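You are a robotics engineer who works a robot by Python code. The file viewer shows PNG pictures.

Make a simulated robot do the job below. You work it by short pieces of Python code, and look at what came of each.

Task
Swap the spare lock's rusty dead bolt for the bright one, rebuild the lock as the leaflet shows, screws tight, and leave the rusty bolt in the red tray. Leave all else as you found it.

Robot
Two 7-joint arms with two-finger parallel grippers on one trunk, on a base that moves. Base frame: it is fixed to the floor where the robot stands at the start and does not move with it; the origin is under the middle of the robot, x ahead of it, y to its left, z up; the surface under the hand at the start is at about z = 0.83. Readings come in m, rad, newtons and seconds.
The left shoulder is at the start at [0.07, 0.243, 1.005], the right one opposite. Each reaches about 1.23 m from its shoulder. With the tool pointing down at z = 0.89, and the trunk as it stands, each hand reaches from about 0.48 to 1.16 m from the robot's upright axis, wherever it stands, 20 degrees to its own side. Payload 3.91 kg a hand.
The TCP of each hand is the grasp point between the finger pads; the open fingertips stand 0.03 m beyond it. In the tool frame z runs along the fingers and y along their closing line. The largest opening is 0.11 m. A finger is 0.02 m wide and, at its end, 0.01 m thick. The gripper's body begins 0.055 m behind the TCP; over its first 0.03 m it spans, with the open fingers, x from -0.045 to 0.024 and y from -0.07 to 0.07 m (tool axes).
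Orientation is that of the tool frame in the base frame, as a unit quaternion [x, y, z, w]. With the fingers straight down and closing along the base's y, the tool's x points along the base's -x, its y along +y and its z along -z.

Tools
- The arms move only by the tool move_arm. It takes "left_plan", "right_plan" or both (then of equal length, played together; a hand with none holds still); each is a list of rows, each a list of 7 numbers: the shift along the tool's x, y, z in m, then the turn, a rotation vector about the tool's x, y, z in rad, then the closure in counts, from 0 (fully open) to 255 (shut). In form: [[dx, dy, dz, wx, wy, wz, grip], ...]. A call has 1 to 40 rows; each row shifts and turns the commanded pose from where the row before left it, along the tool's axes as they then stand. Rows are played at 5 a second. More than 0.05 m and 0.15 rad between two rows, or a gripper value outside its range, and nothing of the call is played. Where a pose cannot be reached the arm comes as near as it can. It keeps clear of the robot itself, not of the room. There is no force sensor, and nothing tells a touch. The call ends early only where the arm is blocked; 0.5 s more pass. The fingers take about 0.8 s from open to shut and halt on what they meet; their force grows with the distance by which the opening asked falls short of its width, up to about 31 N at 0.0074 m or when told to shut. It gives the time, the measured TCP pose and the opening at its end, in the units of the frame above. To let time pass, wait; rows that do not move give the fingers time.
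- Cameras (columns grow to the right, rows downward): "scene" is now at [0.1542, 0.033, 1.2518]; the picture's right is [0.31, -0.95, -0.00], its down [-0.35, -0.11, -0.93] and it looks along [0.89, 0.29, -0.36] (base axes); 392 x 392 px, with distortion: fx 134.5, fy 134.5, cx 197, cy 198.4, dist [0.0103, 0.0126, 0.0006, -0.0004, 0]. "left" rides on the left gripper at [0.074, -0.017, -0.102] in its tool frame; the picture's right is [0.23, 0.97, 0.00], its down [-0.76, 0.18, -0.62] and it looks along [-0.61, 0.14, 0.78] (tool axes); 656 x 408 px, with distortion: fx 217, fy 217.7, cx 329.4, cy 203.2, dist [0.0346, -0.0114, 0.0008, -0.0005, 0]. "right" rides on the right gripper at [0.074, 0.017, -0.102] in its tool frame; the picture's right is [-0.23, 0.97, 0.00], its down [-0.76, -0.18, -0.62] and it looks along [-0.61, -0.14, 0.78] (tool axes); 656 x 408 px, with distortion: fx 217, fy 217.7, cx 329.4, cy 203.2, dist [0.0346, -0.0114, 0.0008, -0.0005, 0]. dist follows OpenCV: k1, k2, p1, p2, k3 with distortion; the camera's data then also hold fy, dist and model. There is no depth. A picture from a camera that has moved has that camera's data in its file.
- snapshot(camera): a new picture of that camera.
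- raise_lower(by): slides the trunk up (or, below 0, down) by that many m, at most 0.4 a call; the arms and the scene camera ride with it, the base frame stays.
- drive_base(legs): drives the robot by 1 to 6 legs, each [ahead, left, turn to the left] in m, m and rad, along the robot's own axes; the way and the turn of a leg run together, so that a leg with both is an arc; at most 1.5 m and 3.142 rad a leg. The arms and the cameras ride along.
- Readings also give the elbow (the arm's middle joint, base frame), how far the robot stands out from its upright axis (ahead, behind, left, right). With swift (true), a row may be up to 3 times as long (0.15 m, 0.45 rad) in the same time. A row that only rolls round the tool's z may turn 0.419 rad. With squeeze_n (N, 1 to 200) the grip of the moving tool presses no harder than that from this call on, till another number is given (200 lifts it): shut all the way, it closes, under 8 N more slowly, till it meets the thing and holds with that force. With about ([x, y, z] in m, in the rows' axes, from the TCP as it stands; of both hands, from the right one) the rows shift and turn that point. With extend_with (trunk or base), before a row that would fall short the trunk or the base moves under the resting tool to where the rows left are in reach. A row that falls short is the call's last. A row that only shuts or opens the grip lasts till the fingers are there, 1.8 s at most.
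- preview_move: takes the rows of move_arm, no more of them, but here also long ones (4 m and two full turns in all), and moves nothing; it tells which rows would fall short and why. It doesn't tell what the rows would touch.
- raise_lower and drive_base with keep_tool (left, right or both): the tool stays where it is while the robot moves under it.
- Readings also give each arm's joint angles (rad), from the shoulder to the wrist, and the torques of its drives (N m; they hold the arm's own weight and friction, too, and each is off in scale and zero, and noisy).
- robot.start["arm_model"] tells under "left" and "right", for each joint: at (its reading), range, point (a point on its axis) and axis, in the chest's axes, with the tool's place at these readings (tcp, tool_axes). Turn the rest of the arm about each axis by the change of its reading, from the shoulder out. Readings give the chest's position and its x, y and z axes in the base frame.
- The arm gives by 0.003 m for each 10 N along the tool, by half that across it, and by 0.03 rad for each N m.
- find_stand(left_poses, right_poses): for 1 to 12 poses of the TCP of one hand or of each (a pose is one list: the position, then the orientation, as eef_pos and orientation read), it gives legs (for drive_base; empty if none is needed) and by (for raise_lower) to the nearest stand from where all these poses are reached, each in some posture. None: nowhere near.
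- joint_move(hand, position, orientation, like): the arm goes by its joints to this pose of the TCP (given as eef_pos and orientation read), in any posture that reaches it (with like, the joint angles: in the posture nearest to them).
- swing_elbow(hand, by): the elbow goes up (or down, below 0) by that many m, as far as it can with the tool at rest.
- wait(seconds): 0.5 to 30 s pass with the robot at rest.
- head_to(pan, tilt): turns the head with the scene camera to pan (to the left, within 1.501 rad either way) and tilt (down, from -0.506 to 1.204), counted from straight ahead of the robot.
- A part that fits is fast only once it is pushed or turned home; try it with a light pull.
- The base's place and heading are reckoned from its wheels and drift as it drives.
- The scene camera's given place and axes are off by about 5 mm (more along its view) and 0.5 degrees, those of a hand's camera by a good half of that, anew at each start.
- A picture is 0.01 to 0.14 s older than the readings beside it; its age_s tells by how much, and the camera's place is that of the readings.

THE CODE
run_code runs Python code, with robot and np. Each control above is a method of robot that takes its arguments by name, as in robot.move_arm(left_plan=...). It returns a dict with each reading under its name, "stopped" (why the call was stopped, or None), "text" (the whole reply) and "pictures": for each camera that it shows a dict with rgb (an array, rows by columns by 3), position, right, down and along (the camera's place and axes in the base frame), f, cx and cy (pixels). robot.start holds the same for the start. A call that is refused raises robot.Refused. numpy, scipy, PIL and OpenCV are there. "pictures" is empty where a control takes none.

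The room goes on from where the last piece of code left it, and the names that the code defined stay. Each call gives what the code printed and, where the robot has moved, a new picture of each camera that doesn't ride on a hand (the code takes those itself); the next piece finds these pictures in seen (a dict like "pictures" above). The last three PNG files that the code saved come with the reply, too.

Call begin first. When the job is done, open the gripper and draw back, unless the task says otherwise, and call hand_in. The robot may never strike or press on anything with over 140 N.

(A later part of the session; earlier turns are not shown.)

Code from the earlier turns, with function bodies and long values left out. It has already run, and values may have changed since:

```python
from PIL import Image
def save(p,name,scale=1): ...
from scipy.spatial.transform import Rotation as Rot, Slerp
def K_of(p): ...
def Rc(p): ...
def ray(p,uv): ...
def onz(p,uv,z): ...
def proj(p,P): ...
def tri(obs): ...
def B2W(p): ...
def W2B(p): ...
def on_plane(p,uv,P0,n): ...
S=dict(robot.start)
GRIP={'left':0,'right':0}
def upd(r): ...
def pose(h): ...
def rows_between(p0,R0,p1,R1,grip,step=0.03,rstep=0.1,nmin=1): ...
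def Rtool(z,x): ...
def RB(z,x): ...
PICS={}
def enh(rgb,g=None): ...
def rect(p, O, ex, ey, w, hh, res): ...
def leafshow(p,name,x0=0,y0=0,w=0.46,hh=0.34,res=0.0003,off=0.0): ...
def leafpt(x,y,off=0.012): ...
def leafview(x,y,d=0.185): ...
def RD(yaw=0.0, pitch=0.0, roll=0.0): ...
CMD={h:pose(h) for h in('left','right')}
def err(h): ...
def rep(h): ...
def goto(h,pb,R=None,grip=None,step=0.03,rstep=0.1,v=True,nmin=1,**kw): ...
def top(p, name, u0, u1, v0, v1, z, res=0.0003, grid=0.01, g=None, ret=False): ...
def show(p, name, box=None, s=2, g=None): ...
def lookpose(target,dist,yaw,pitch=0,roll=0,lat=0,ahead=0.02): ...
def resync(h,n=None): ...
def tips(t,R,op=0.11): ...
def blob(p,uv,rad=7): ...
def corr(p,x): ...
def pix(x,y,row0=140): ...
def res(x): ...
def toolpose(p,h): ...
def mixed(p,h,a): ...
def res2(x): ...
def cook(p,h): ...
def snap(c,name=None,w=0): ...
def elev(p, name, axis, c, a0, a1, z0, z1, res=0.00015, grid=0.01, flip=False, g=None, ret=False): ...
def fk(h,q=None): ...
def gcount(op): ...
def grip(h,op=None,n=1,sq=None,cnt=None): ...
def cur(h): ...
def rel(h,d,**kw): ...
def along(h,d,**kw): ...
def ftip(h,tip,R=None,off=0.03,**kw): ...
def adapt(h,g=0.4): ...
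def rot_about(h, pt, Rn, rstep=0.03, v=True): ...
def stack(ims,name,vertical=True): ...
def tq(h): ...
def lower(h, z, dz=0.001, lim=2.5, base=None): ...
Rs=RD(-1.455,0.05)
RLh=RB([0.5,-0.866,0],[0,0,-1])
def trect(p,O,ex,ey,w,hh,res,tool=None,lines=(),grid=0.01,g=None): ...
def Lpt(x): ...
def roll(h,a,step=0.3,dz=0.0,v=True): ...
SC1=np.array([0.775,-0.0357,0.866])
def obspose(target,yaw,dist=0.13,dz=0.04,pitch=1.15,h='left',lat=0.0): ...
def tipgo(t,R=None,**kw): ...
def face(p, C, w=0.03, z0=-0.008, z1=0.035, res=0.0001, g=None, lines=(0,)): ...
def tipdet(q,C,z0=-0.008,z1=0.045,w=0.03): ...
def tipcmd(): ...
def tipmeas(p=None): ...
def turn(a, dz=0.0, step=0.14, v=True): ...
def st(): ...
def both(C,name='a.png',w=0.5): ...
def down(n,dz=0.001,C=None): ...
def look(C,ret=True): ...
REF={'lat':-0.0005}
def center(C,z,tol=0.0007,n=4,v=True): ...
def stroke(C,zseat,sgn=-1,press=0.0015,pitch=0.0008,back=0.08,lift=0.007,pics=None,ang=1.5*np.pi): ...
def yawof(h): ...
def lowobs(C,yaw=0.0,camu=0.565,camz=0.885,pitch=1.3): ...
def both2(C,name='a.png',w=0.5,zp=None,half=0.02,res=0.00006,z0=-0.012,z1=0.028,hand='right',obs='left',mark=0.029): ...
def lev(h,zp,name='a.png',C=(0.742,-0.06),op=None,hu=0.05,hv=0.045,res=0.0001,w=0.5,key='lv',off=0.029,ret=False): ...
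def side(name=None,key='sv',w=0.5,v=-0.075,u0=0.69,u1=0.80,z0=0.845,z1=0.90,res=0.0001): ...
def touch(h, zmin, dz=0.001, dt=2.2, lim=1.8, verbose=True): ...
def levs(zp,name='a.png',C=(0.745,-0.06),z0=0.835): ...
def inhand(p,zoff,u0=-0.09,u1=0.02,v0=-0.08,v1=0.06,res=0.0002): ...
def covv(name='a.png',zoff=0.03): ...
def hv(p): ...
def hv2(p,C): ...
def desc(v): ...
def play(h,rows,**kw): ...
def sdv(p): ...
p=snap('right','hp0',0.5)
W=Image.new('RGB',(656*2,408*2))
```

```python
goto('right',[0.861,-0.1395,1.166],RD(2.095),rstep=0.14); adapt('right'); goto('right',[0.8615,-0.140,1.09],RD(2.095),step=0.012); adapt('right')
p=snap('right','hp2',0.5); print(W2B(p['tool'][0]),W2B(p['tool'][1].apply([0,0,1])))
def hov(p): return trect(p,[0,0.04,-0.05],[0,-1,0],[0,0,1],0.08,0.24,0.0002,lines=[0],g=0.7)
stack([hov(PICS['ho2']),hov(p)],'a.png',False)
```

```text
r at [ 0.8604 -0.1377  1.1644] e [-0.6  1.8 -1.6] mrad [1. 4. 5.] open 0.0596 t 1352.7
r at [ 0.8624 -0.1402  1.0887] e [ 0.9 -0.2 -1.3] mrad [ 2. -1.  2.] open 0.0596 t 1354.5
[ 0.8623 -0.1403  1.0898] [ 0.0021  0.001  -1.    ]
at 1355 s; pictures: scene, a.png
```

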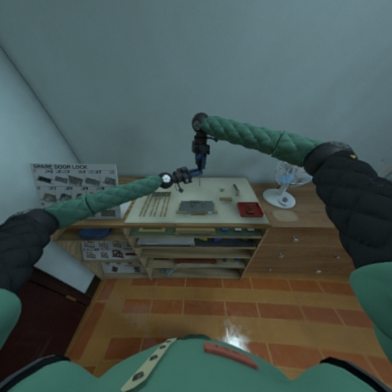

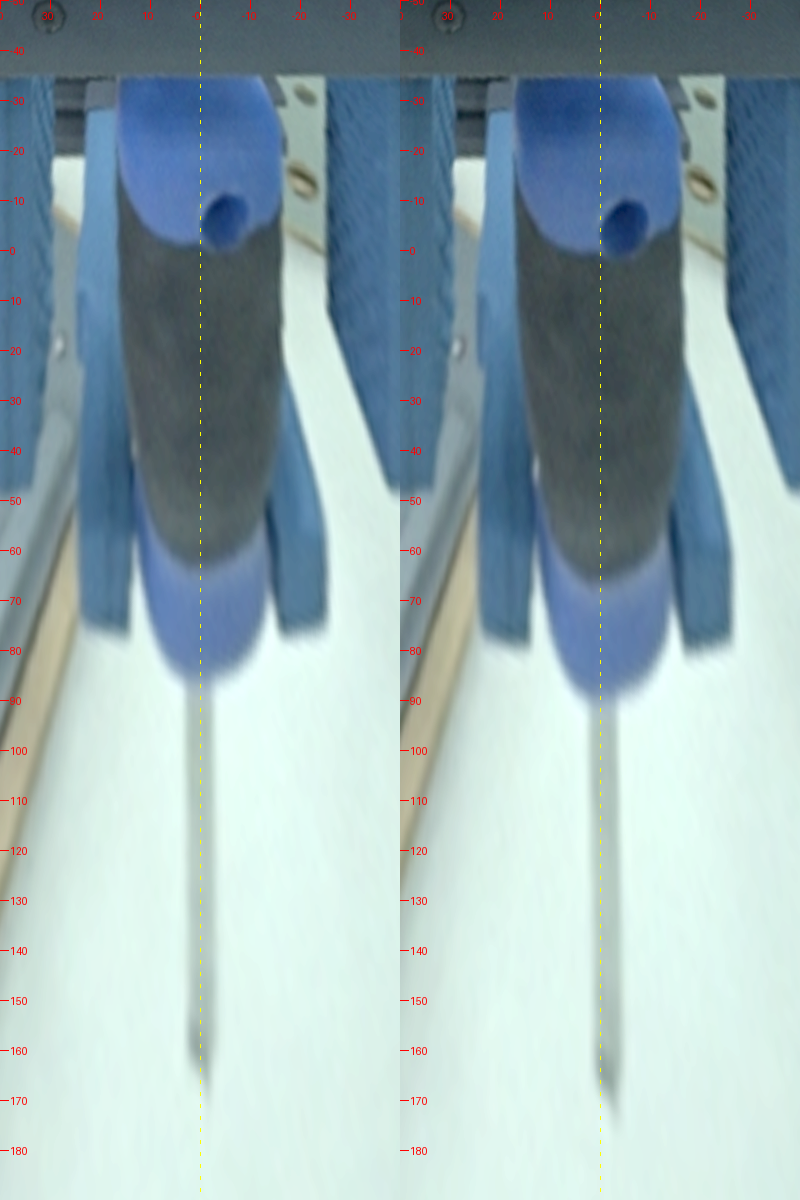

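```python
play('right',[[0,0,0,0.010,0,0,GRIP['right']]]); roll('right',np.pi/2,step=0.2); 
p=snap('right','hp3',0.5); print(W2B(p['tool'][0]),W2B(p['tool'][1].apply([0,0,1])))
stack([hov(PICS['ho4']),hov(p),hov(PICS['ho7'])],'a.png',False)
```

```text
r at [ 0.8625 -0.1404  1.0896] e [ 0.6 -0.3  0.1] mrad [-0. -2. -3.] open 0.0596 t 1357.6
[ 0.862  -0.1407  1.0898] [ 0.0112  0.0019 -0.9999]
at 1358 s; pictures: scene, a.png
```

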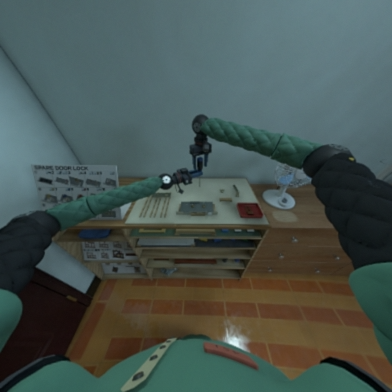

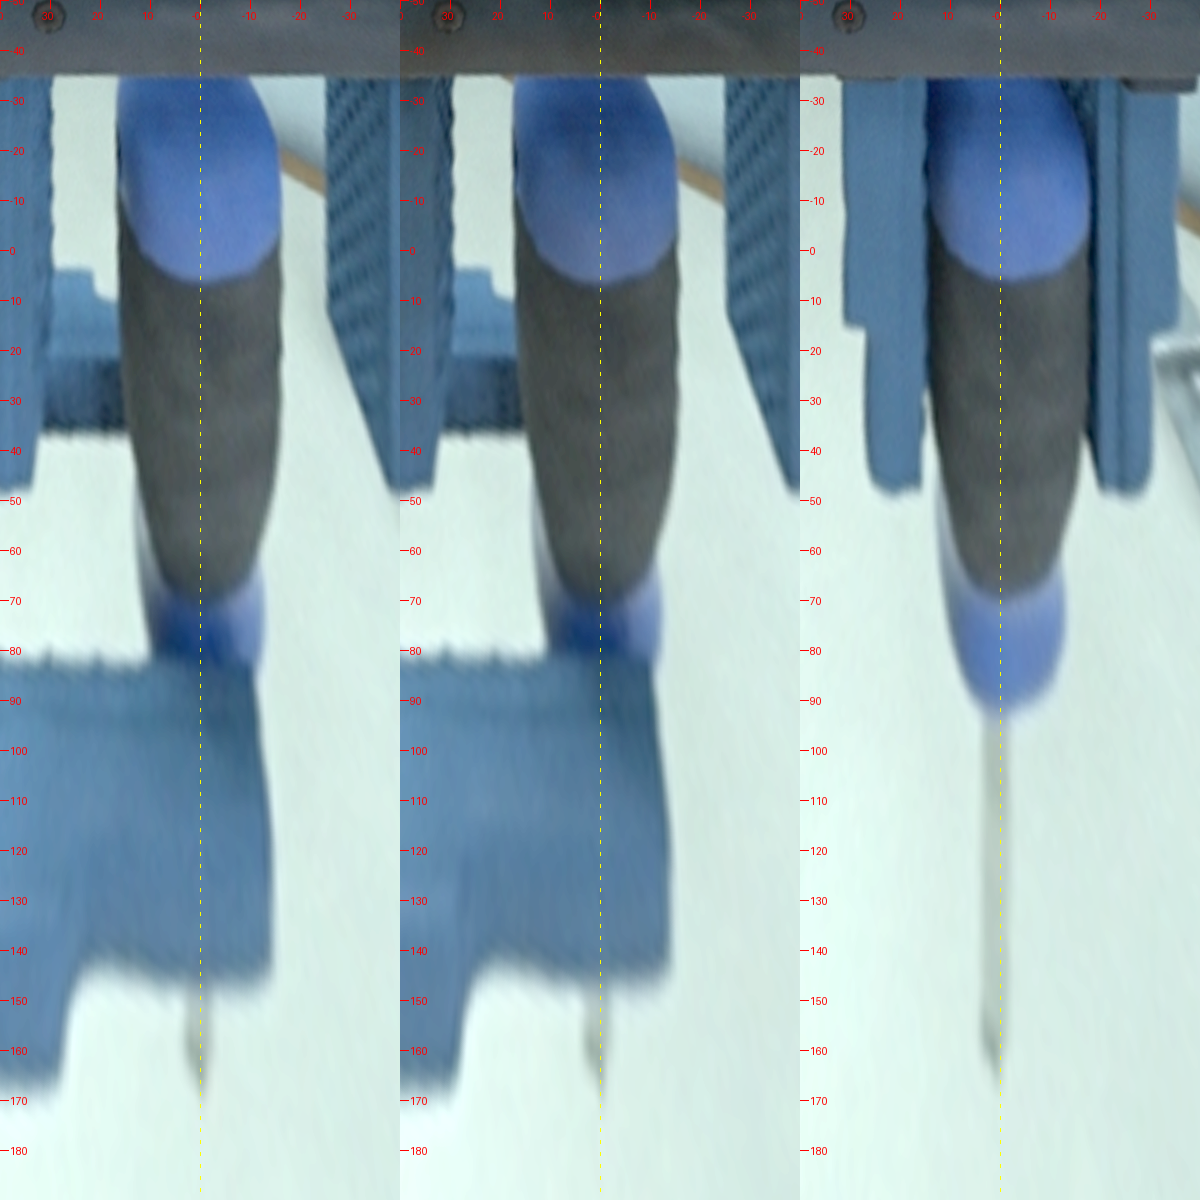

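```python
play('right',[[0,0.0018,0,0,0,0,GRIP['right']]]); rep('right'); grip('right',cnt=255,sq=200)
HO2={'L':(cur('left').copy(),CMD['left'][1],pose('left')),'R':(cur('right').copy(),CMD['right'][1],pose('right'))}
p=snap('right','hp5',0.5)
grip('left',0.07); along('left',-0.09,step=0.015)
p2=snap('right','hp7',0.5)
stack([hov(p),hov(p2),hov(PICS['ho7'])],'a.png',False)
```

```text
r at [ 0.8598 -0.1387  1.0888] e [-1.2 -0.2 -0.7] mrad [-2. -3. -1.] open 0.0596 t 1358.7
r at [ 0.8593 -0.1365  1.0901] e [-1.6  2.1  0.6] mrad [-7.  3. -1.] open 0.0293 t 1359.6
l at [ 0.8517 -0.1199  1.0306] e [1.7 0.1 0.6] mrad [-1.  1. -3.] open 0.0704 t 1361.5
l at [ 0.8049 -0.0431  1.0293] e [-0.1 -1.  -0.7] mrad [-1.  3. -3.] open 0.0704 t 1363.1
at 1364 s; pictures: scene, a.png
```

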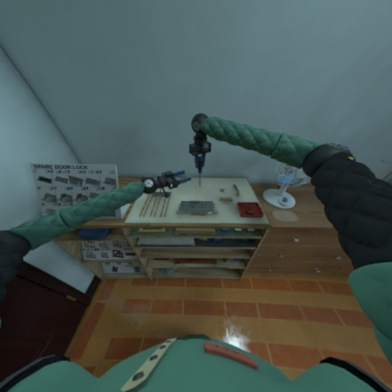

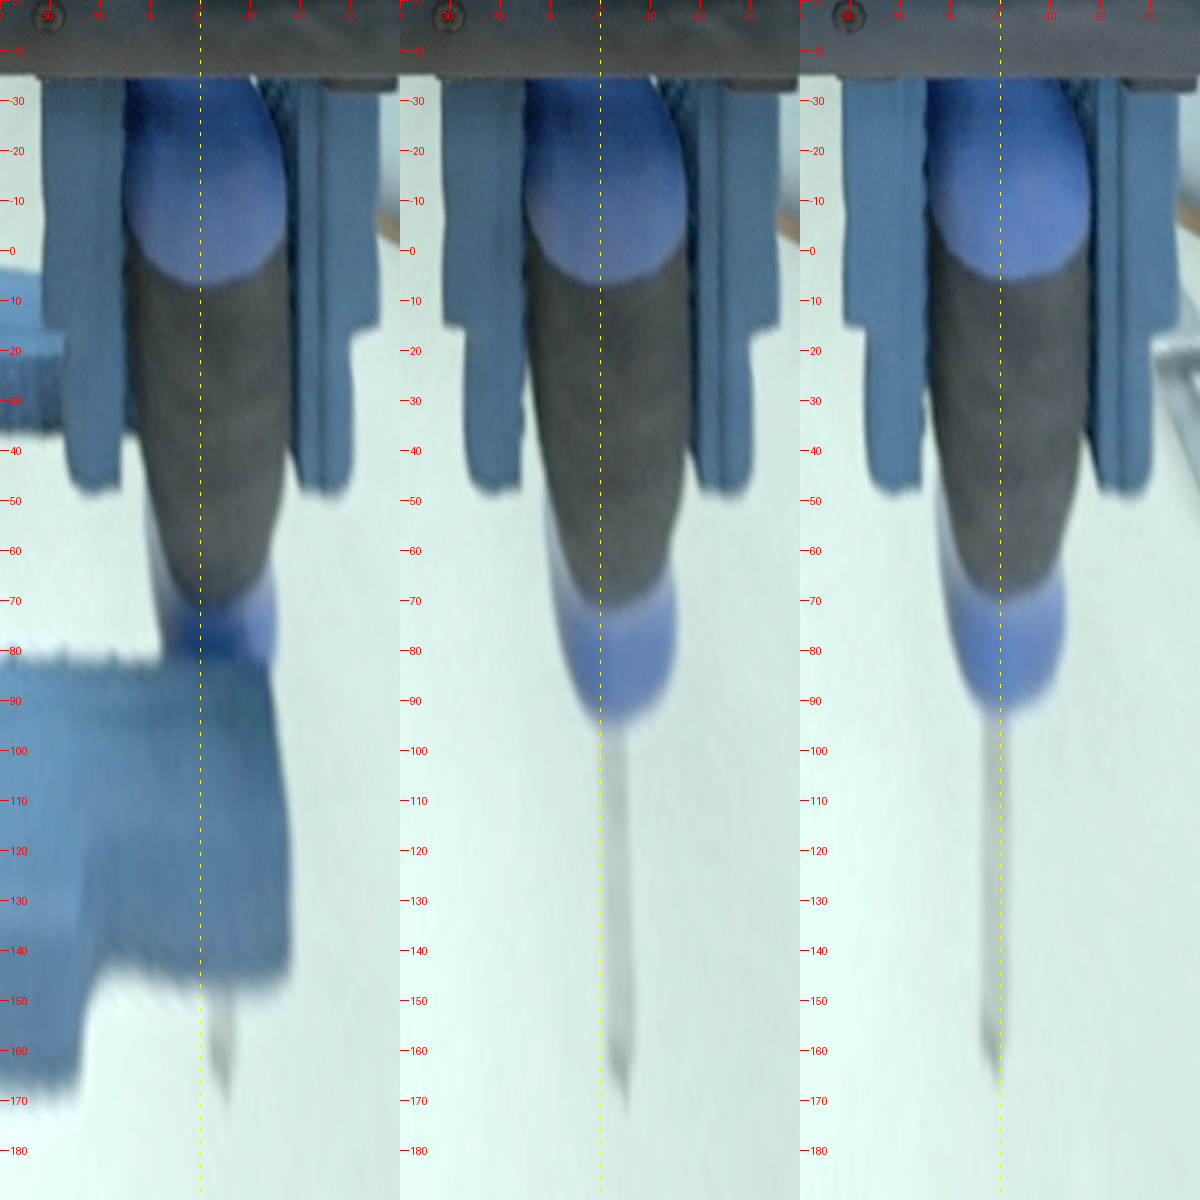

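```python
P,R=obspose(SC1,-0.8,0.16,lat=-0.017); print(P)
goto('left',P+[-0.015,0.015,0.05],R,grip=0); print(fk('left')[3:6].round(3)); goto('left',P,R); adapt('left'); print(fk('left')[3:6].round(3),S['left_joint angles'])
TIP=np.array([-0.0012,-0.0045,0.1718])
TILT=Rot.from_rotvec([-0.019,0,0])   # tool turned so that the screwdriver is upright
def RS(yaw): return RD(yaw)*TILT
print(W2B(RS(0).apply(TIP-[0,-0.0013,0])))
tipgo([0.80,-0.07,0.92],RS(0.44)); tipgo([SC1[0],SC1[1],0.90],RS(0.44),step=0.015); adapt('right'); tipgo([SC1[0],SC1[1],0.882],step=0.005); st()
both(SC1,'a.png')
```

```text
[ 0.7506 -0.01    0.9307]
l at [0.7359 0.0049 0.9817] e [ 0.2 -0.1  1. ] mrad [ 0. -1.  2.] open 0.1101 t 1366.5
[[0.424 0.495 1.352]
 [0.506 0.387 1.26 ]
 [0.607 0.127 1.066]]
l at [ 0.7523 -0.0117  0.9302] e [ 1.7 -1.6 -0.5] mrad [-1. -1.  4.] open 0.1101 t 1367.4
[[0.456 0.479 1.314]
 [0.533 0.371 1.217]
 [0.624 0.112 1.017]] [1.908, 0.782, -2.407, 2.096, 2.665, 0.438, -0.967]
[ 0.0012  0.0001 -0.1718]
r at [ 0.7959 -0.069   1.0924] e [-2.5  0.4  0.5] mrad [ 1. -3. -1.] open 0.0292 t 1368.7
r at [ 0.77   -0.0358  1.0707] e [-3.4 -0.7 -1.2] mrad [ 1. -3. -1.] open 0.0292 t 1369.9
r at [ 0.7727 -0.0351  1.0528] e [-0.5  0.  -1.1] mrad [ 0.  0. -1.] open 0.0292 t 1371.1
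tip cmd [ 0.775  -0.0357  0.882 ] meas-cmd [-0.5  0.1 -1.1] q7 0.862 tq [54.61 22.62  0.2   0.18  0.3 ] open 0.0292
det (np.float64(-0.0003499999999999979), np.float64(0.8976500000000001), array([-0.6371, -0.7708,  0.    ])) tip [ 0.7749 -0.0367  0.8813]
at 1372 s; pictures: scene, a.png
```

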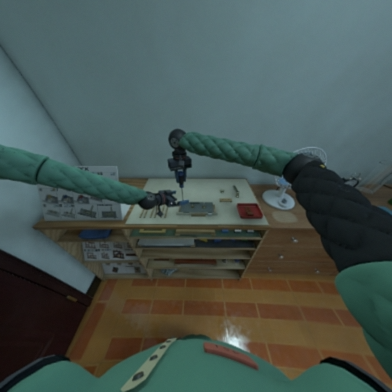

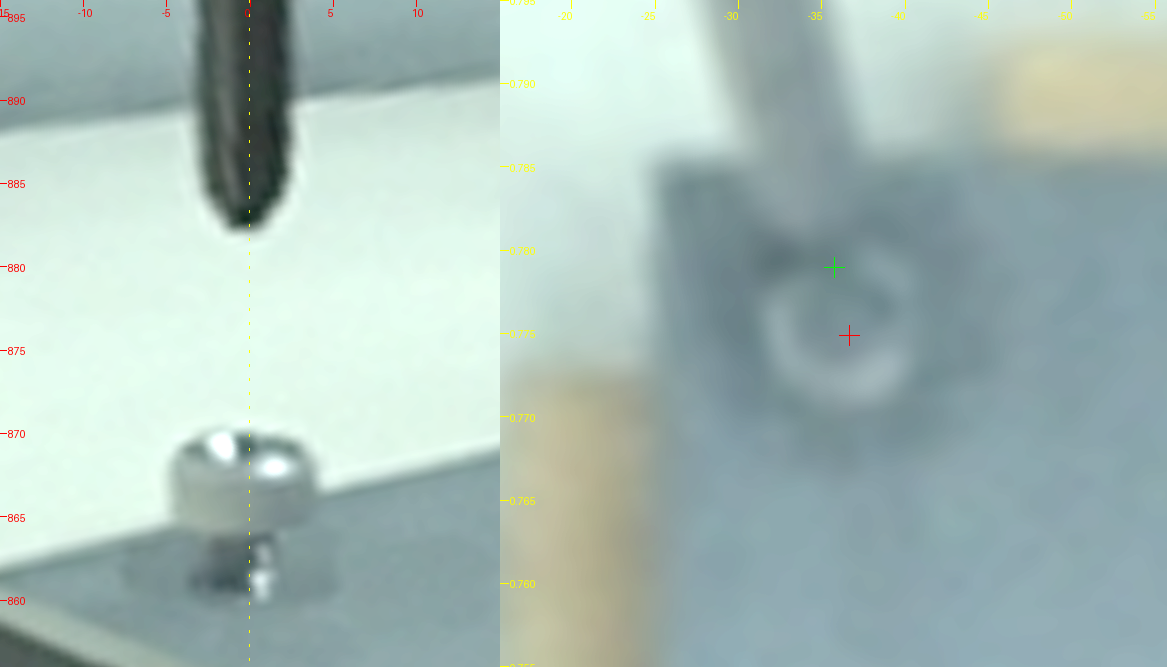

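```python
turn(2.33-S['right_joint angles'][6]); 
obs=[];ims=[]
for i in range(4):
    q=snap('left','eL%d'%i,0.5); p=snap('right','eR%d'%i); lat,zt,ex=tipdet(q,SC1); obs.append((lat,zt,ex,p['tool']))
    print(i,'lat %.2f z %.4f'%(lat*1000,zt-0.0152),'tipmeas',tipmeas(p),'lat of it %.2f'%((tipmeas(p)-SC1)@ex*1000))
    ims.append(face(q,SC1,w=0.02,z0=-0.01,z1=0.05,res=0.0001,g=0.7))
    if i<3: turn(-np.pi/2)
A=[];b=[]
for lat,zt,ex,(tp,tR) in obs:
    A.append([W2B(tR.apply([1,0,0]))@ex,W2B(tR.apply([0,1,0]))@ex,1]); b.append(lat-(W2B(tp+tR.apply([0,0,TIP[2]]))-SC1)@ex)
x,res,_,_=np.linalg.lstsq(np.array(A),np.array(b),rcond=None); print(x,np.array(A)@x-b)
print('tip len',[W2B(o[3][0])[2]-(o[1]-0.0152) for o in obs])
stack(ims,'a.png',False)
```

```text
tip cmd [ 0.775  -0.0357  0.882 ] meas-cmd [ 0.9  0.  -0.1] q7 2.327 tq [54.57 21.62 -0.06 -0.07  0.02] open 0.0292
0 lat -0.50 z 0.8823 tipmeas [ 0.7757 -0.035   0.8818] lat of it -0.95
tip cmd [ 0.775  -0.0357  0.882 ] meas-cmd [0.  1.2 0.3] q7 0.757 tq [55.39 22.64 -0.07  0.36  0.14] open 0.0292
1 lat -0.25 z 0.8827 tipmeas [ 0.7743 -0.035   0.8822] lat of it -0.13
tip cmd [ 0.775  -0.0357  0.882 ] meas-cmd [ 0.  -0.5  1. ] q7 -0.813 tq [53.55 23.42 -0.01  0.06  0.53] open 0.029
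2 lat 1.35 z 0.8841 tipmeas [ 0.7747 -0.0367  0.8826] lat of it 0.97
tip cmd [ 0.775  -0.0357  0.882 ] meas-cmd [-0.8 -1.  -0.2] q7 -2.382 tq [53.95 25.18 -0.06  0.21  0.03] open 0.029
3 lat 1.30 z 0.8831 tipmeas [ 0.7751 -0.0358  0.8817] lat of it 0.03
[-0.0019 -0.0043  0.0005] [ 0.0001 -0.0001  0.0001 -0.0001]
tip len [np.float64(0.17134850429891946), np.float64(0.17138507038034867), np.float64(0.17044422189289787), np.float64(0.17038849199783945)]
at 1385 s; pictures: scene, a.png
```

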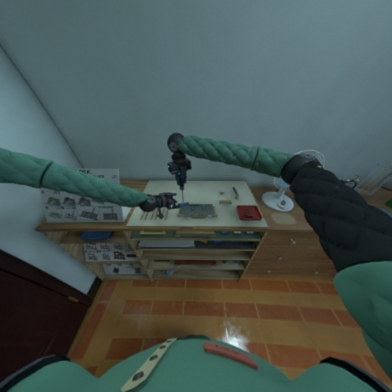

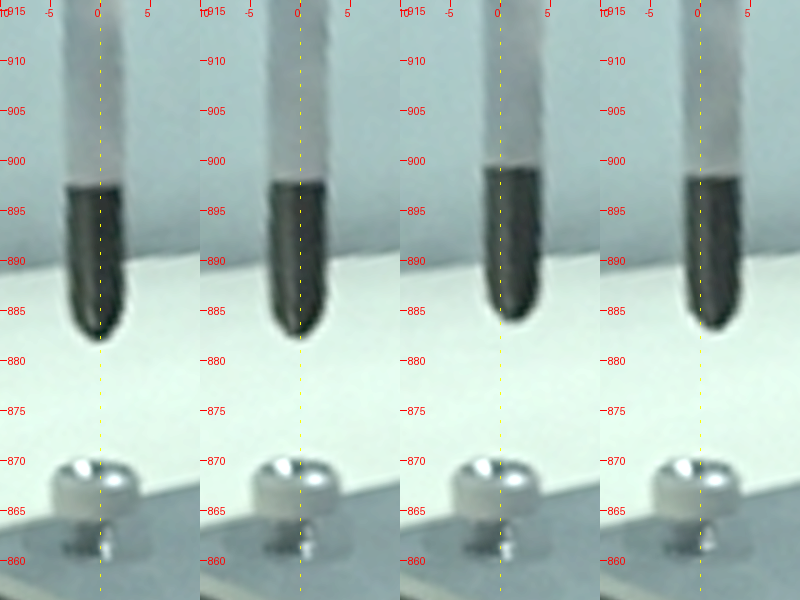

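```python
TIP=np.array([-0.0019,-0.0043,0.1709]); REF['lat']=-0.0003; print(REF)
C=SC1; zs=0.866; pics=[]
tipgo([C[0],C[1],zs+0.008],step=0.003,v=False); adapt('right'); tipgo([C[0],C[1],zs+0.0045],step=0.002,v=False); center(C,zs+0.004)
pics.append(look(C))
t=tipcmd(); tipgo([t[0],t[1],zs-0.0005],step=0.002,v=False); pics.append(look(C))
tipgo([(t[0]+C[0])/2,(t[1]+C[1])/2,zs-0.002],step=0.002,v=False); pics.append(look(C))
turn(np.pi/2,dz=-0.0002); pics.append(look(C))
stack(pics,'a.png',False)
```

```text
{'lat': -0.0003}
   centre: lat 0.5 dep 0.5 z 0.8704  (pose lat -0.4)
cmd z 0.8705 m-c [0.3 0.3 1.3] seen lat 0.3 z 0.8704 q7 -2.381 yawerr -2 [53.21 23.08 -0.09  0.3   0.2 ]
cmd z 0.8655 m-c [0.2 0.4 2.5] seen lat -0.5 z 0.8674 q7 -2.388 yawerr -2 [49.55 21.59 -0.61  0.07  0.36]
cmd z 0.8640 m-c [-0.2  0.4  4. ] seen lat -0.5 z 0.8672 q7 -2.386 yawerr -5 [47.35 20.44 -0.53 -0.01  0.5 ]
tip cmd [ 0.775  -0.0357  0.8638] meas-cmd [3.1 1.1 3. ] q7 -0.827 tq [47.27 19.77  0.59 -0.08  0.07] open 0.029
cmd z 0.8638 m-c [2.6 1.1 3. ] seen lat -0.3 z 0.8660 q7 -0.824 yawerr 2 [49.53 18.52  0.6  -0.13  0.13]
at 1394 s; pictures: scene, a.png
```

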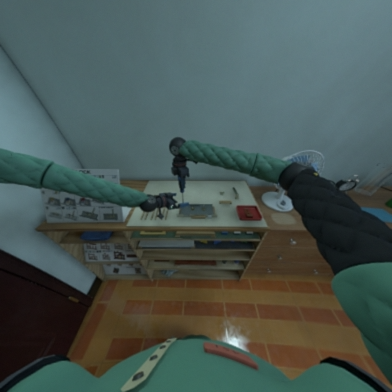

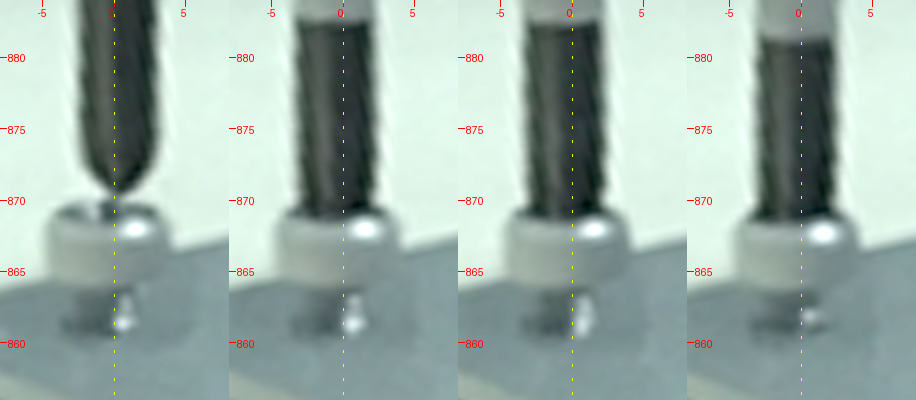

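```python
pics=[]
turn(np.pi/2,dz=-0.0002); pics.append(look(C))
turn(np.pi/2,dz=-0.0002); pics.append(look(C))
t=tipcmd(); tipgo([t[0],t[1],0.873],step=0.003,v=False); pics.append(look(C))
p=snap('right','hp8'); 
stack(pics,'a.png',False); stack([hov(PICS['hp7']),hov(p)],'b.png',False)
```

```text
tip cmd [ 0.775  -0.0357  0.8636] meas-cmd [ 2.4 -0.4  2. ] q7 0.75 tq [48.83 21.25  0.13  0.3   0.26] open 0.029
cmd z 0.8636 m-c [ 2.2 -0.6  2. ] seen lat -0.3 z 0.8658 q7 0.75 yawerr -0 [50.55 21.18  0.25  0.23  0.47]
tip cmd [ 0.775  -0.0357  0.8634] meas-cmd [-0.8 -0.2  2.6] q7 2.313 tq [50.54 19.94 -0.25  0.33  0.17] open 0.0291
cmd z 0.8634 m-c [-1.  -0.4  2.6] seen lat -0.4 z 0.8656 q7 2.314 yawerr 2 [49.23 19.19 -0.27  0.46  0.16]
cmd z 0.8730 m-c [ 0.4 -1.1  0.9] seen lat -1.4 z 0.8739 q7 2.316 yawerr 2 [51.43 21.87 -0.12  0.43  0.05]
at 1403 s; pictures: scene, a.png, b.png
```

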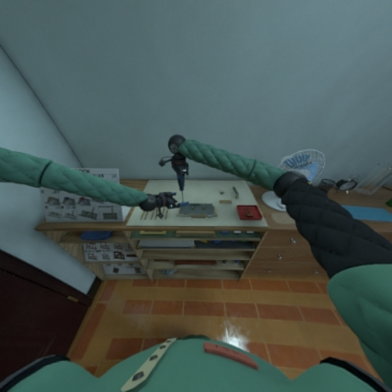

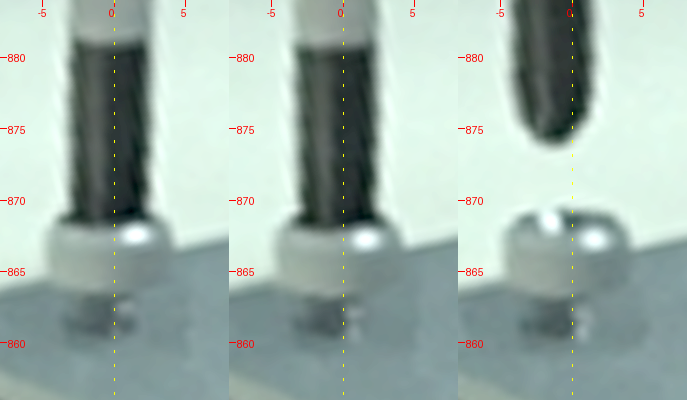

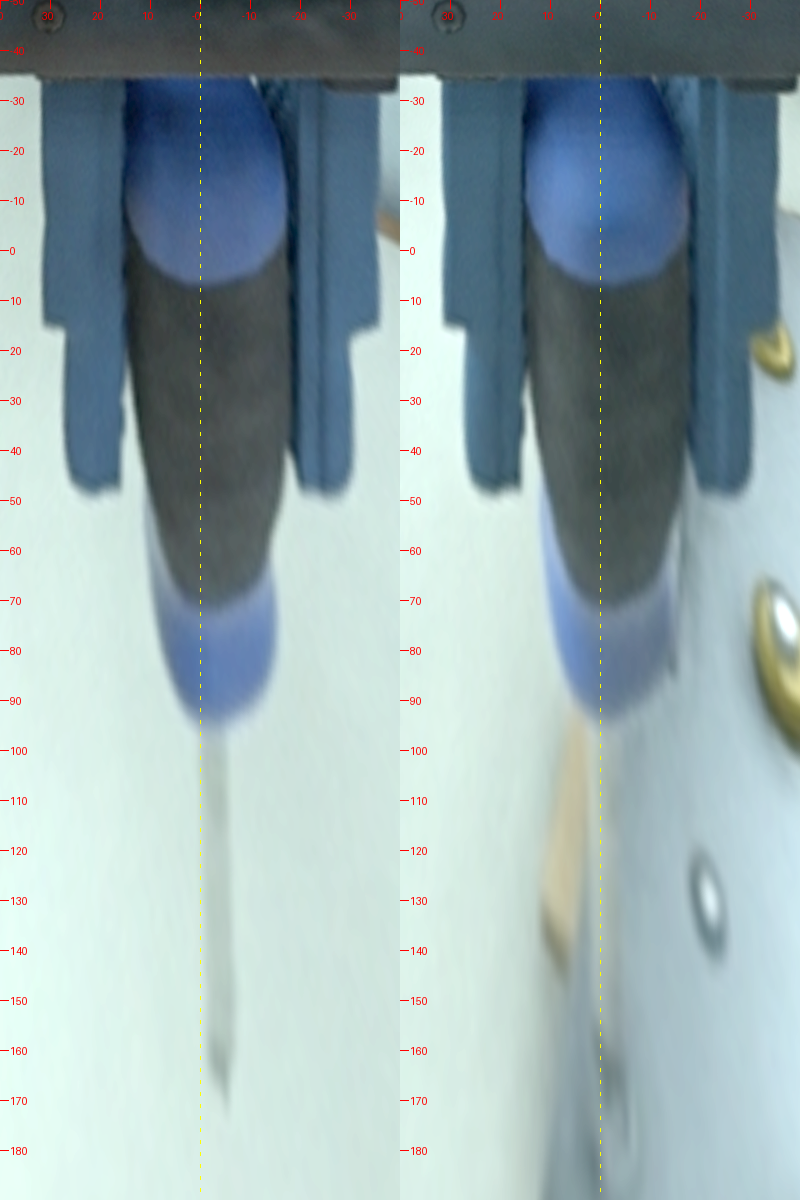

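```python
TIP=np.array([-0.0019,-0.0030,0.1709]); zs=0.8656; pics=[]
for i in range(4):
    zs2=stroke(C,zs,sgn=+1,press=0.002,pics=pics); print('stroke',i,'%.4f -> %.4f'%(zs,zs2)); 
    if not (0.0002<zs-zs2<0.0011): print('odd'); zs=zs2; break
    zs=zs2
stack(pics,'a.png',False)
```

```text
centre: lat 0.9 dep 0.8 z 0.8696  (pose lat -0.1)
   centre: lat 0.0 dep 0.7 z 0.8687  (pose lat -0.2)
cmd z 0.8636 m-c [-0.2  0.5  2.5] seen lat -0.6 z 0.8656 q7 -2.464 yawerr -1 [48.81 19.81 -0.17  0.46  0.3 ]
cmd z 0.8630 m-c [ 1.7 -0.3  2.1] seen lat -0.4 z 0.8649 q7 2.318 yawerr -3 [49.36 20.19 -0.48  0.48  0.33]
stroke 0 0.8656 -> 0.8649
   centre: lat 1.3 dep 1.6 z 0.8703  (pose lat -0.1)
   centre: lat 0.2 dep -0.6 z 0.8700  (pose lat -1.1)
cmd z 0.8629 m-c [0.2 0.  1.8] seen lat -0.4 z 0.8650 q7 -2.466 yawerr -1 [49.02 19.96 -0.15  0.43  0.  ]
cmd z 0.8624 m-c [ 0.4 -2.   2.8] seen lat -0.4 z 0.8643 q7 2.321 yawerr -3 [47.84 18.17  0.29  0.61  0.1 ]
stroke 1 0.8649 -> 0.8643
   centre: lat 1.5 dep 0.5 z 0.8688  (pose lat 0.2)
   centre: lat -0.1 dep -0.4 z 0.8689  (pose lat -0.8)
cmd z 0.8622 m-c [-0.3  1.7  3.2] seen lat -0.6 z 0.8645 q7 -2.463 yawerr -6 [49.46 20.54 -0.36  0.25  0.27]
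cmd z 0.8617 m-c [-0.2 -1.   1.8] seen lat -0.5 z 0.8637 q7 2.321 yawerr -2 [50.   19.73 -0.31  0.85  0.29]
stroke 2 0.8643 -> 0.8637
   centre: lat 1.9 dep 1.4 z 0.8686  (pose lat 0.8)
   centre: lat -0.2 dep 0.6 z 0.8686  (pose lat -1.5)
cmd z 0.8617 m-c [0.6 0.8 1.6] seen lat -0.5 z 0.8639 q7 -2.463 yawerr -5 [50.98 20.21 -0.35  0.12  0.16]
cmd z 0.8611 m-c [-0.  -1.7  1. ] seen lat -0.5 z 0.8629 q7 2.318 yawerr -1 [50.01 19.04 -0.37  0.67  0.4 ]
stroke 3 0.8637 -> 0.8629
at 1490 s; pictures: scene, a.png
```

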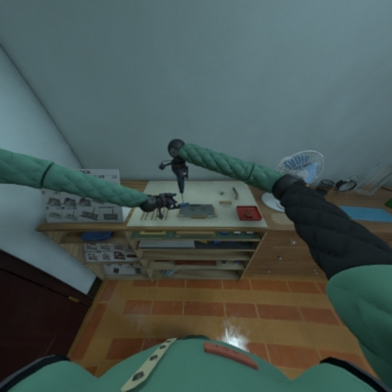

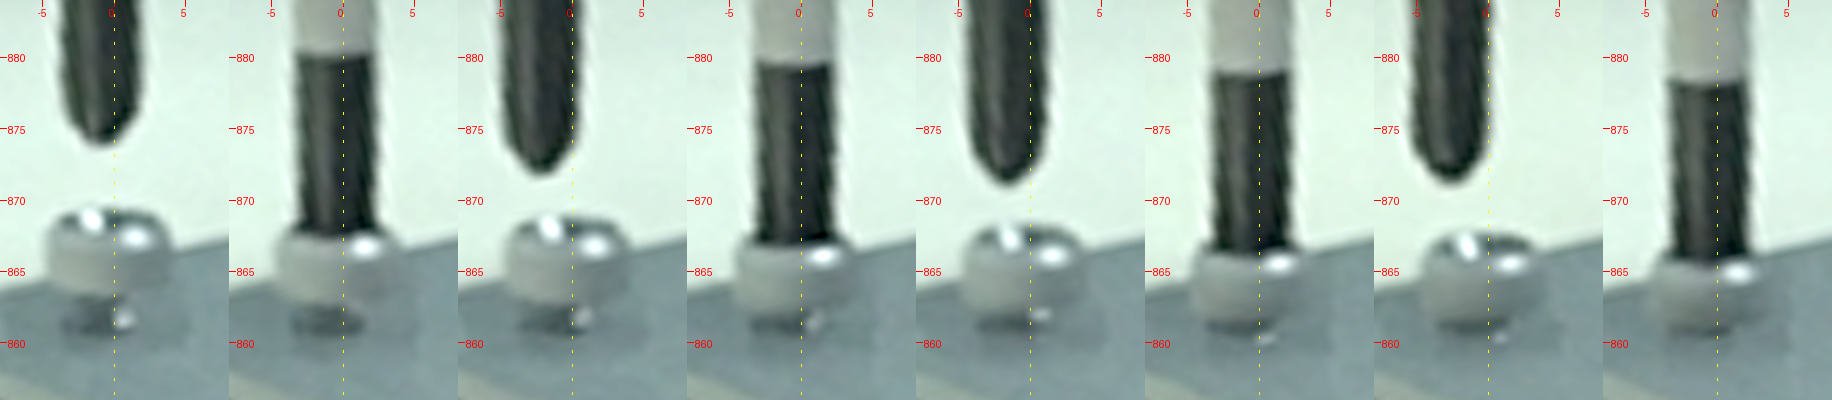

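```python
pics=[]
zs2=stroke(C,zs,sgn=+1,press=0.0025,pics=pics); print('%.4f -> %.4f'%(zs,zs2)); zs=zs2
def seat(C,zseat,press=0.003,q7=-2.45,lift=0.007):
    t=tipcmd(); tipgo([t[0],t[1],zseat+lift],step=0.003,v=False); adapt('right',0.4)
    tipgo([C[0],C[1],zseat+lift],v=False)
    turn(q7,v=False); adapt('right',0.4)
    tipgo([C[0],C[1],zseat+0.0045],step=0.002,v=False); center(C,zseat+0.004)
    t=tipcmd(); tipgo([t[0],t[1],zseat-0.0005],step=0.002,v=False)
    tipgo([(t[0]+C[0])/2,(t[1]+C[1])/2,zseat-press],step=0.002,v=False)
    return look(C)
pics.append(seat(C,zs,0.003,q7=-(1.5*np.pi+0.08)))
stack(pics,'a.png',False)
```

```text
centre: lat -0.9 dep -0.1 z 0.8668  (pose lat -2.0)
   centre: lat -0.4 dep 0.2 z 0.8668  (pose lat -2.0)
cmd z 0.8605 m-c [0.6 1.7 2.9] seen lat -0.6 z 0.8630 q7 -2.471 yawerr 4 [47.89 18.58 -0.35  0.16  0.19]
cmd z 0.8599 m-c [-0.1  0.2  3.1] seen lat -0.6 z 0.8623 q7 2.323 yawerr 2 [49.16 19.54  0.    0.24  0.12]
0.8629 -> 0.8623
   centre: lat 1.0 dep -0.2 z 0.8662  (pose lat -0.5)
   centre: lat -0.4 dep -0.6 z 0.8655  (pose lat -2.9)
cmd z 0.8592 m-c [1.3 1.9 3.7] seen lat -0.6 z 0.8626 q7 -2.466 yawerr -2 [46.5  18.03 -0.05 -0.04  0.26]
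at 1525 s; pictures: scene, a.png
```

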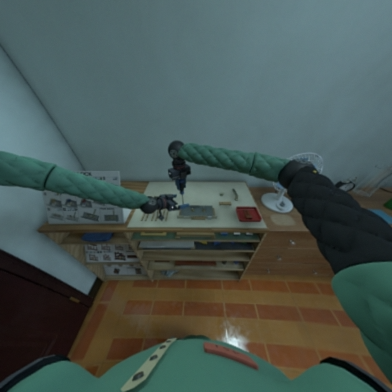

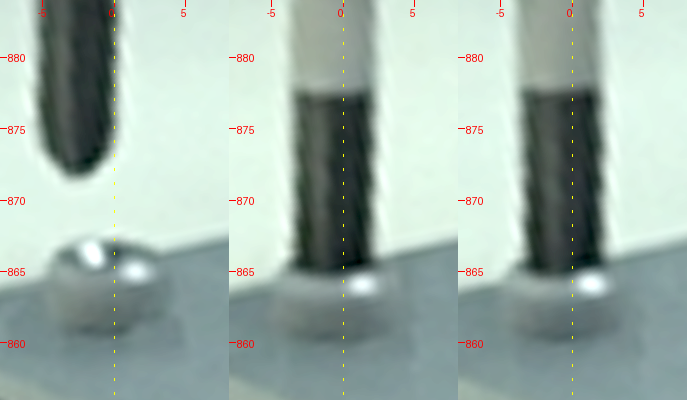

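```python
def t7(n=1): return S['right_joint torques'][6]
def creep(C,total,da=0.35,lim=0.9,pitch=0.0008):
    a=0;log=[]
    while a<total-1e-6:
        turn(da,dz=-da/2/np.pi*pitch,step=0.09,v=False); a+=da
        e,w=err('right'); q=snap('left','oL'); dd=tipdet(q,C)
        print('a %.2f q7 %.3f t7 %.2f yawerr %.0f z %.4f lat %.1f open %.4f tq'%(a,S['right_joint angles'][6],t7(),w[2],dd[1]-0.0152,dd[0]*1000,S['right_opening']),tq('right')[[0,2]])
        log.append((t7(),w[2]))
        if abs(w[2])>14 or abs(t7()-0.22)>0.55 or S['right_joint angles'][6]>2.35: break
    return log
log=creep(C,4.6)
look(C).save('a.png')
```

```text
a 0.35 q7 -2.122 t7 0.18 yawerr 1 z 0.8625 lat -0.6 open 0.0291 tq [47.83 17.83]
a 0.70 q7 -1.775 t7 0.35 yawerr -5 z 0.8623 lat -0.6 open 0.0291 tq [45.36 17.51]
a 1.05 q7 -1.429 t7 0.22 yawerr 1 z 0.8624 lat -0.4 open 0.0291 tq [44.86 18.07]
a 1.40 q7 -1.084 t7 0.10 yawerr 5 z 0.8624 lat -0.4 open 0.0291 tq [44.98 18.25]
a 1.75 q7 -0.730 t7 0.41 yawerr 4 z 0.8625 lat -0.3 open 0.0291 tq [46.61 17.61]
a 2.10 q7 -0.377 t7 0.24 yawerr 1 z 0.8633 lat -0.4 open 0.0291 tq [46.47 18.55]
a 2.45 q7 -0.028 t7 0.39 yawerr 5 z 0.8623 lat -0.4 open 0.0291 tq [46.73 16.78]
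a 2.80 q7 0.326 t7 0.24 yawerr 1 z 0.8624 lat -0.2 open 0.0291 tq [46.59 19.74]
a 3.15 q7 0.679 t7 0.10 yawerr 4 z 0.8621 lat -0.3 open 0.0291 tq [46.26 17.2 ]
a 3.50 q7 1.026 t7 0.33 yawerr 3 z 0.8622 lat -0.4 open 0.0291 tq [45.3  18.44]
a 3.85 q7 1.377 t7 0.43 yawerr 6 z 0.8621 lat -0.0 open 0.0291 tq [44.19 18.93]
a 4.20 q7 1.717 t7 0.29 yawerr 9 z 0.8621 lat -0.2 open 0.0291 tq [44.92 17.42]
a 4.55 q7 2.068 t7 0.09 yawerr 7 z 0.8621 lat -0.3 open 0.0291 tq [48.14 17.22]
a 4.90 q7 2.407 t7 0.18 yawerr 13 z 0.8621 lat -0.4 open 0.0291 tq [49.41 18.63]
cmd z 0.8586 m-c [-1.  -0.5  4.1] seen lat -0.5 z 0.8621 q7 2.41 yawerr 10 [49.17 17.58 -0.5   0.06  0.33]
at 1546 s; pictures: scene, a.png
```

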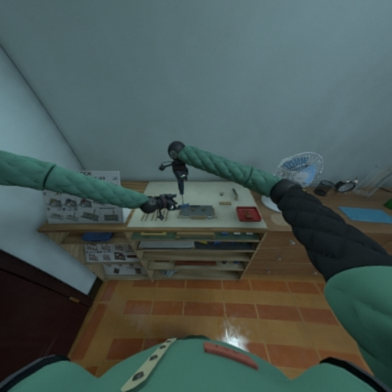

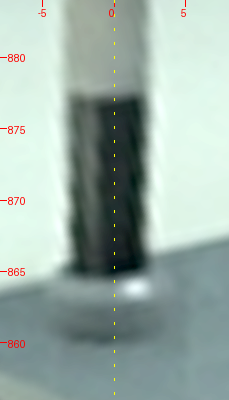

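```python
pics=[look(C)]
turn(-0.05,v=False)
t=tipcmd(); tipgo([t[0],t[1],0.872],step=0.003,v=False); pics.append(look(C))
p=snap('right','hp9'); stack([hov(PICS['hp8']),hov(p)],'b.png',False)
obs=[]
for i in range(4):
    q=snap('left','eL%d'%i,0.5); p=snap('right','eR%d'%i); lat,zt,ex=tipdet(q,C); obs.append((lat,zt,ex,p['tool']))
    if i<3: turn(-np.pi/2,v=False)
def fit(obs,C):
    A=[];b=[]
    for lat,zt,ex,(tp,tR) in obs:
        A.append([W2B(tR.apply([1,0,0]))@ex,W2B(tR.apply([0,1,0]))@ex,1]); b.append(lat-(W2B(tp+tR.apply([0,0,TIP[2]]))-C)@ex)
    x,res,_,_=np.linalg.lstsq(np.array(A),np.array(b),rcond=None); print(x,np.array(A)@x-b,'len',np.round([W2B(o[3][0])[2]-(o[1]-0.0152) for o in obs],4)); return x
x=fit(obs,C); pics.append(face(q,C,w=0.016,z0=-0.01,z1=0.018,res=0.00007,g=0.7))
stack(pics,'a.png',False); print(S['right_joint angles'])
```

```text
cmd z 0.8586 m-c [-1.  -0.5  4.1] seen lat -0.4 z 0.8621 q7 2.41 yawerr 8 [48.78 19.02 -0.46  0.14  0.29]
cmd z 0.8720 m-c [-0.4 -0.1  0.3] seen lat -1.4 z 0.8715 q7 2.379 yawerr 4 [53.   21.97 -0.18  0.2   0.29]
[-0.0022 -0.002   0.0004] [ 0.0002 -0.0002  0.0002 -0.0002] len [0.1714 0.1712 0.1713 0.1712]
[1.506, 0.314, -1.492, 1.609, 1.499, -1.649, -2.334]
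at 1559 s; pictures: scene, b.png, a.png
```

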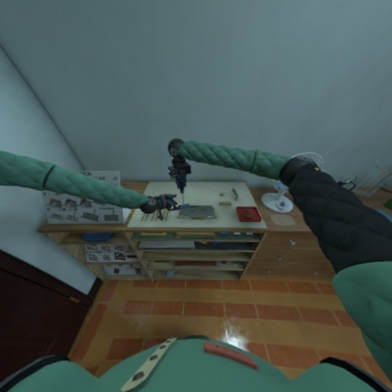

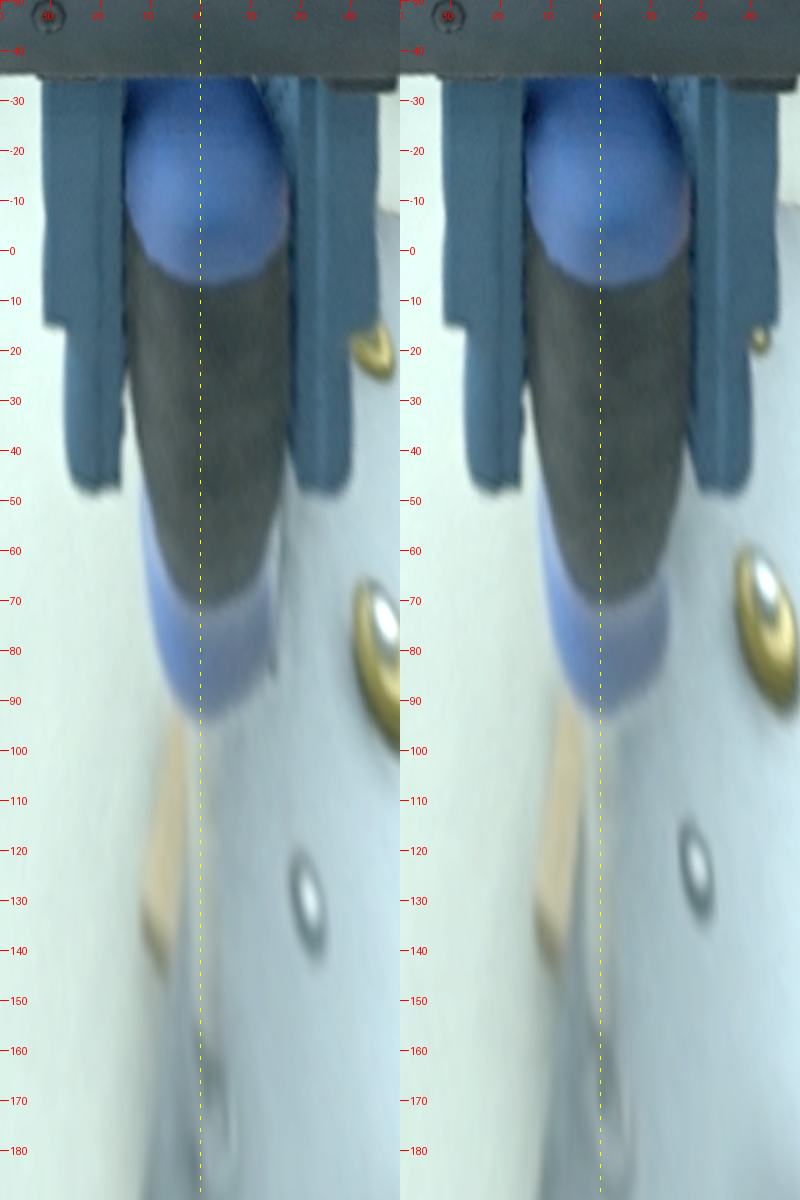

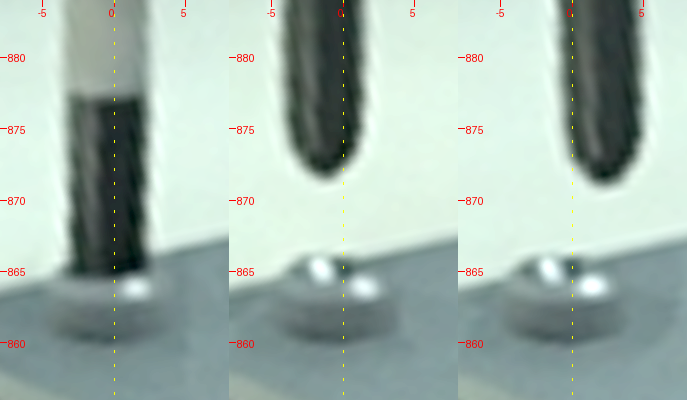

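```python
TIP=np.array([-0.0022,-0.0020,0.1712])
def upright(H=(-0.0008,-0.0013,0)):
    R=CMD['right'][1]; ax=R.apply(TIP-np.array(H)); ax/=np.linalg.norm(ax); rv=np.cross(ax,[0,0,-1]); t=tipcmd(); tipgo(t,Rot.from_rotvec(rv)*R,v=False); print('tilt fixed',W2B(rv))
tipgo([C[0],C[1],0.872],v=False); upright()
zs=0.8621
im=seat(C,zs,0.0045,q7=-0.03)
def creep(C,total,da=0.35,lim=30,pitch=0.0,pics=None):
    a=0;log=[]
    while a<total-1e-6:
        turn(da,dz=-da/2/np.pi*pitch,step=0.09,v=False); a+=da
        q=snap('left','oL',0.5); e,w=err('right'); dd=tipdet(q,C)
        print('a %.2f q7 %.3f t7 %.2f yawerr %.0f z %.4f lat %.1f open %.4f tq'%(a,S['right_joint angles'][6],t7(),w[2],dd[1]-0.0152,dd[0]*1000,S['right_opening']),tq('right')[[0,2]])
        log.append((t7(),w[2],dd[1]-0.0152))
        if pics is not None: pics.append(face(q,C,w=0.012,z0=-0.008,z1=0.016,res=0.00007,g=0.7))
        if abs(w[2])>lim or S['right_joint angles'][6]>2.35: break
    return log
pics=[]; log=creep(C,1.8,da=0.18,pics=pics); stack(pics,'a.png',False)
```

```text
tilt fixed [ 0.0204 -0.0132  0.    ]
   centre: lat 1.7 dep -0.7 z 0.8675  (pose lat 1.1)
   centre: lat 0.2 dep -0.4 z 0.8667  (pose lat -1.1)
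cmd z 0.8576 m-c [0.2 2.5 4.7] seen lat -0.5 z 0.8623 q7 -2.358 yawerr 1 [47.97 17.33 -0.41  0.5   0.19]
a 0.18 q7 -2.187 t7 0.17 yawerr 12 z 0.8623 lat -0.4 open 0.0291 tq [47.01 18.64]
a 0.36 q7 -2.002 t7 0.24 yawerr 8 z 0.8622 lat -0.4 open 0.0291 tq [48.82 20.03]
a 0.54 q7 -1.820 t7 0.26 yawerr 7 z 0.8623 lat -0.2 open 0.0291 tq [48.48 18.59]
a 0.72 q7 -1.637 t7 0.35 yawerr 4 z 0.8622 lat -0.4 open 0.0291 tq [46.89 19.78]
a 0.90 q7 -1.463 t7 0.19 yawerr 8 z 0.8622 lat -0.4 open 0.0291 tq [48.22 20.45]
a 1.08 q7 -1.292 t7 0.19 yawerr 11 z 0.8623 lat -0.4 open 0.0291 tq [47.41 19.21]
a 1.26 q7 -1.103 t7 0.50 yawerr 5 z 0.8628 lat -0.7 open 0.0291 tq [44.75 17.61]
a 1.44 q7 -0.925 t7 0.31 yawerr 7 z 0.8628 lat -0.6 open 0.0291 tq [47.75 18.09]
a 1.62 q7 -0.749 t7 0.38 yawerr 10 z 0.8629 lat -0.7 open 0.0291 tq [47.86 16.81]
a 1.80 q7 -0.565 t7 0.70 yawerr 6 z 0.8628 lat -0.7 open 0.0291 tq [47.6  18.03]
at 1582 s; pictures: scene, a.png
```

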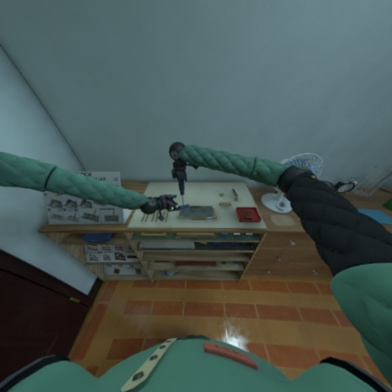

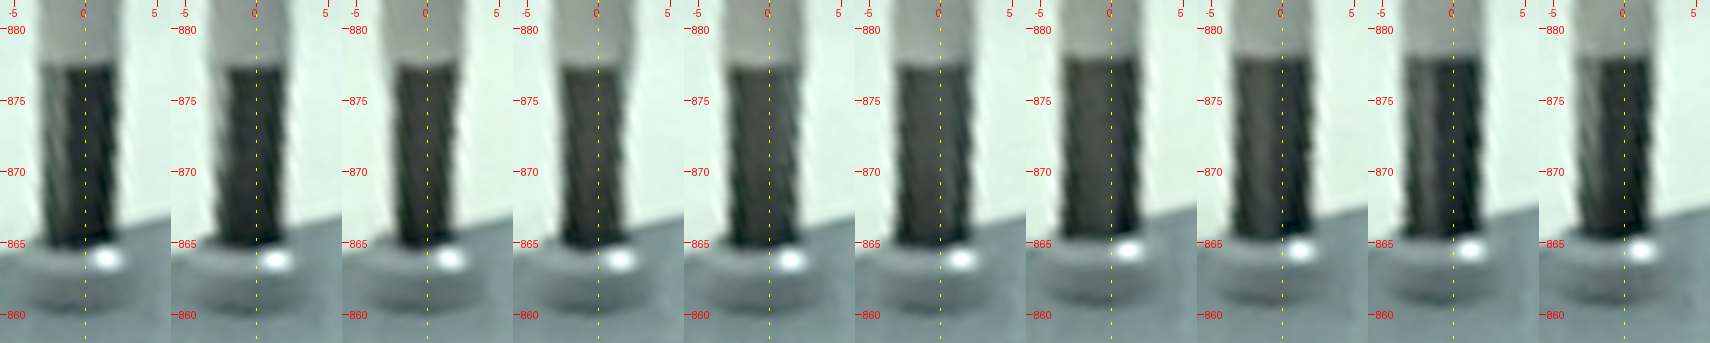

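```python
def tavg(n=5):
    T=[]
    for i in range(n): upd(robot.wait(seconds=0.5)); T.append(S['right_joint torques'])
    return np.mean(T,0)
print('now',tavg().round(2))
def creep(C,total,da=0.35,lim=30,tl=1.0,pics=None):
    a=0;log=[]
    while a<total-1e-6:
        turn(da,step=0.09,v=False); a+=da; T=tavg(4)
        q=snap('left','oL'); e,w=err('right'); dd=tipdet(q,C)
        print('a %.2f q7 %.3f t7 %.2f yawerr %.0f z %.4f lat %.1f open %.4f tq'%(a,S['right_joint angles'][6],T[6],w[2],dd[1]-0.0152,dd[0]*1000,S['right_opening']),T[[0,2]].round(1))
        log.append((T[6],w[2],dd[1]-0.0152))
        if pics is not None: pics.append(face(q,C,w=0.012,z0=-0.008,z1=0.016,res=0.00007,g=0.7))
        if abs(w[2])>lim or T[6]>tl or S['right_joint angles'][6]>2.35: break
    return log
pics=[]; log=creep(C,1.8,da=0.2,pics=pics); stack(pics,'a.png',False)
```

```text
now [45.64  3.54 16.95  7.19  0.34 -0.03  0.31]
a 0.20 q7 -0.372 t7 0.51 yawerr 13 z 0.8628 lat -0.5 open 0.0291 tq [46.4 18.2]
a 0.40 q7 -0.169 t7 0.53 yawerr 11 z 0.8628 lat -0.6 open 0.0291 tq [46.8 18. ]
a 0.60 q7 0.021 t7 0.47 yawerr 11 z 0.8628 lat -0.7 open 0.0291 tq [45.6 17.5]
a 0.80 q7 0.223 t7 0.70 yawerr 17 z 0.8628 lat -0.6 open 0.0291 tq [46.8 18.4]
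a 1.00 q7 0.422 t7 0.59 yawerr 10 z 0.8628 lat -0.7 open 0.0290 tq [48.2 19.1]
a 1.20 q7 0.597 t7 1.18 yawerr 33 z 0.8629 lat -0.5 open 0.0293 tq [47.7 18.5]
at 1605 s; pictures: scene, a.png
```

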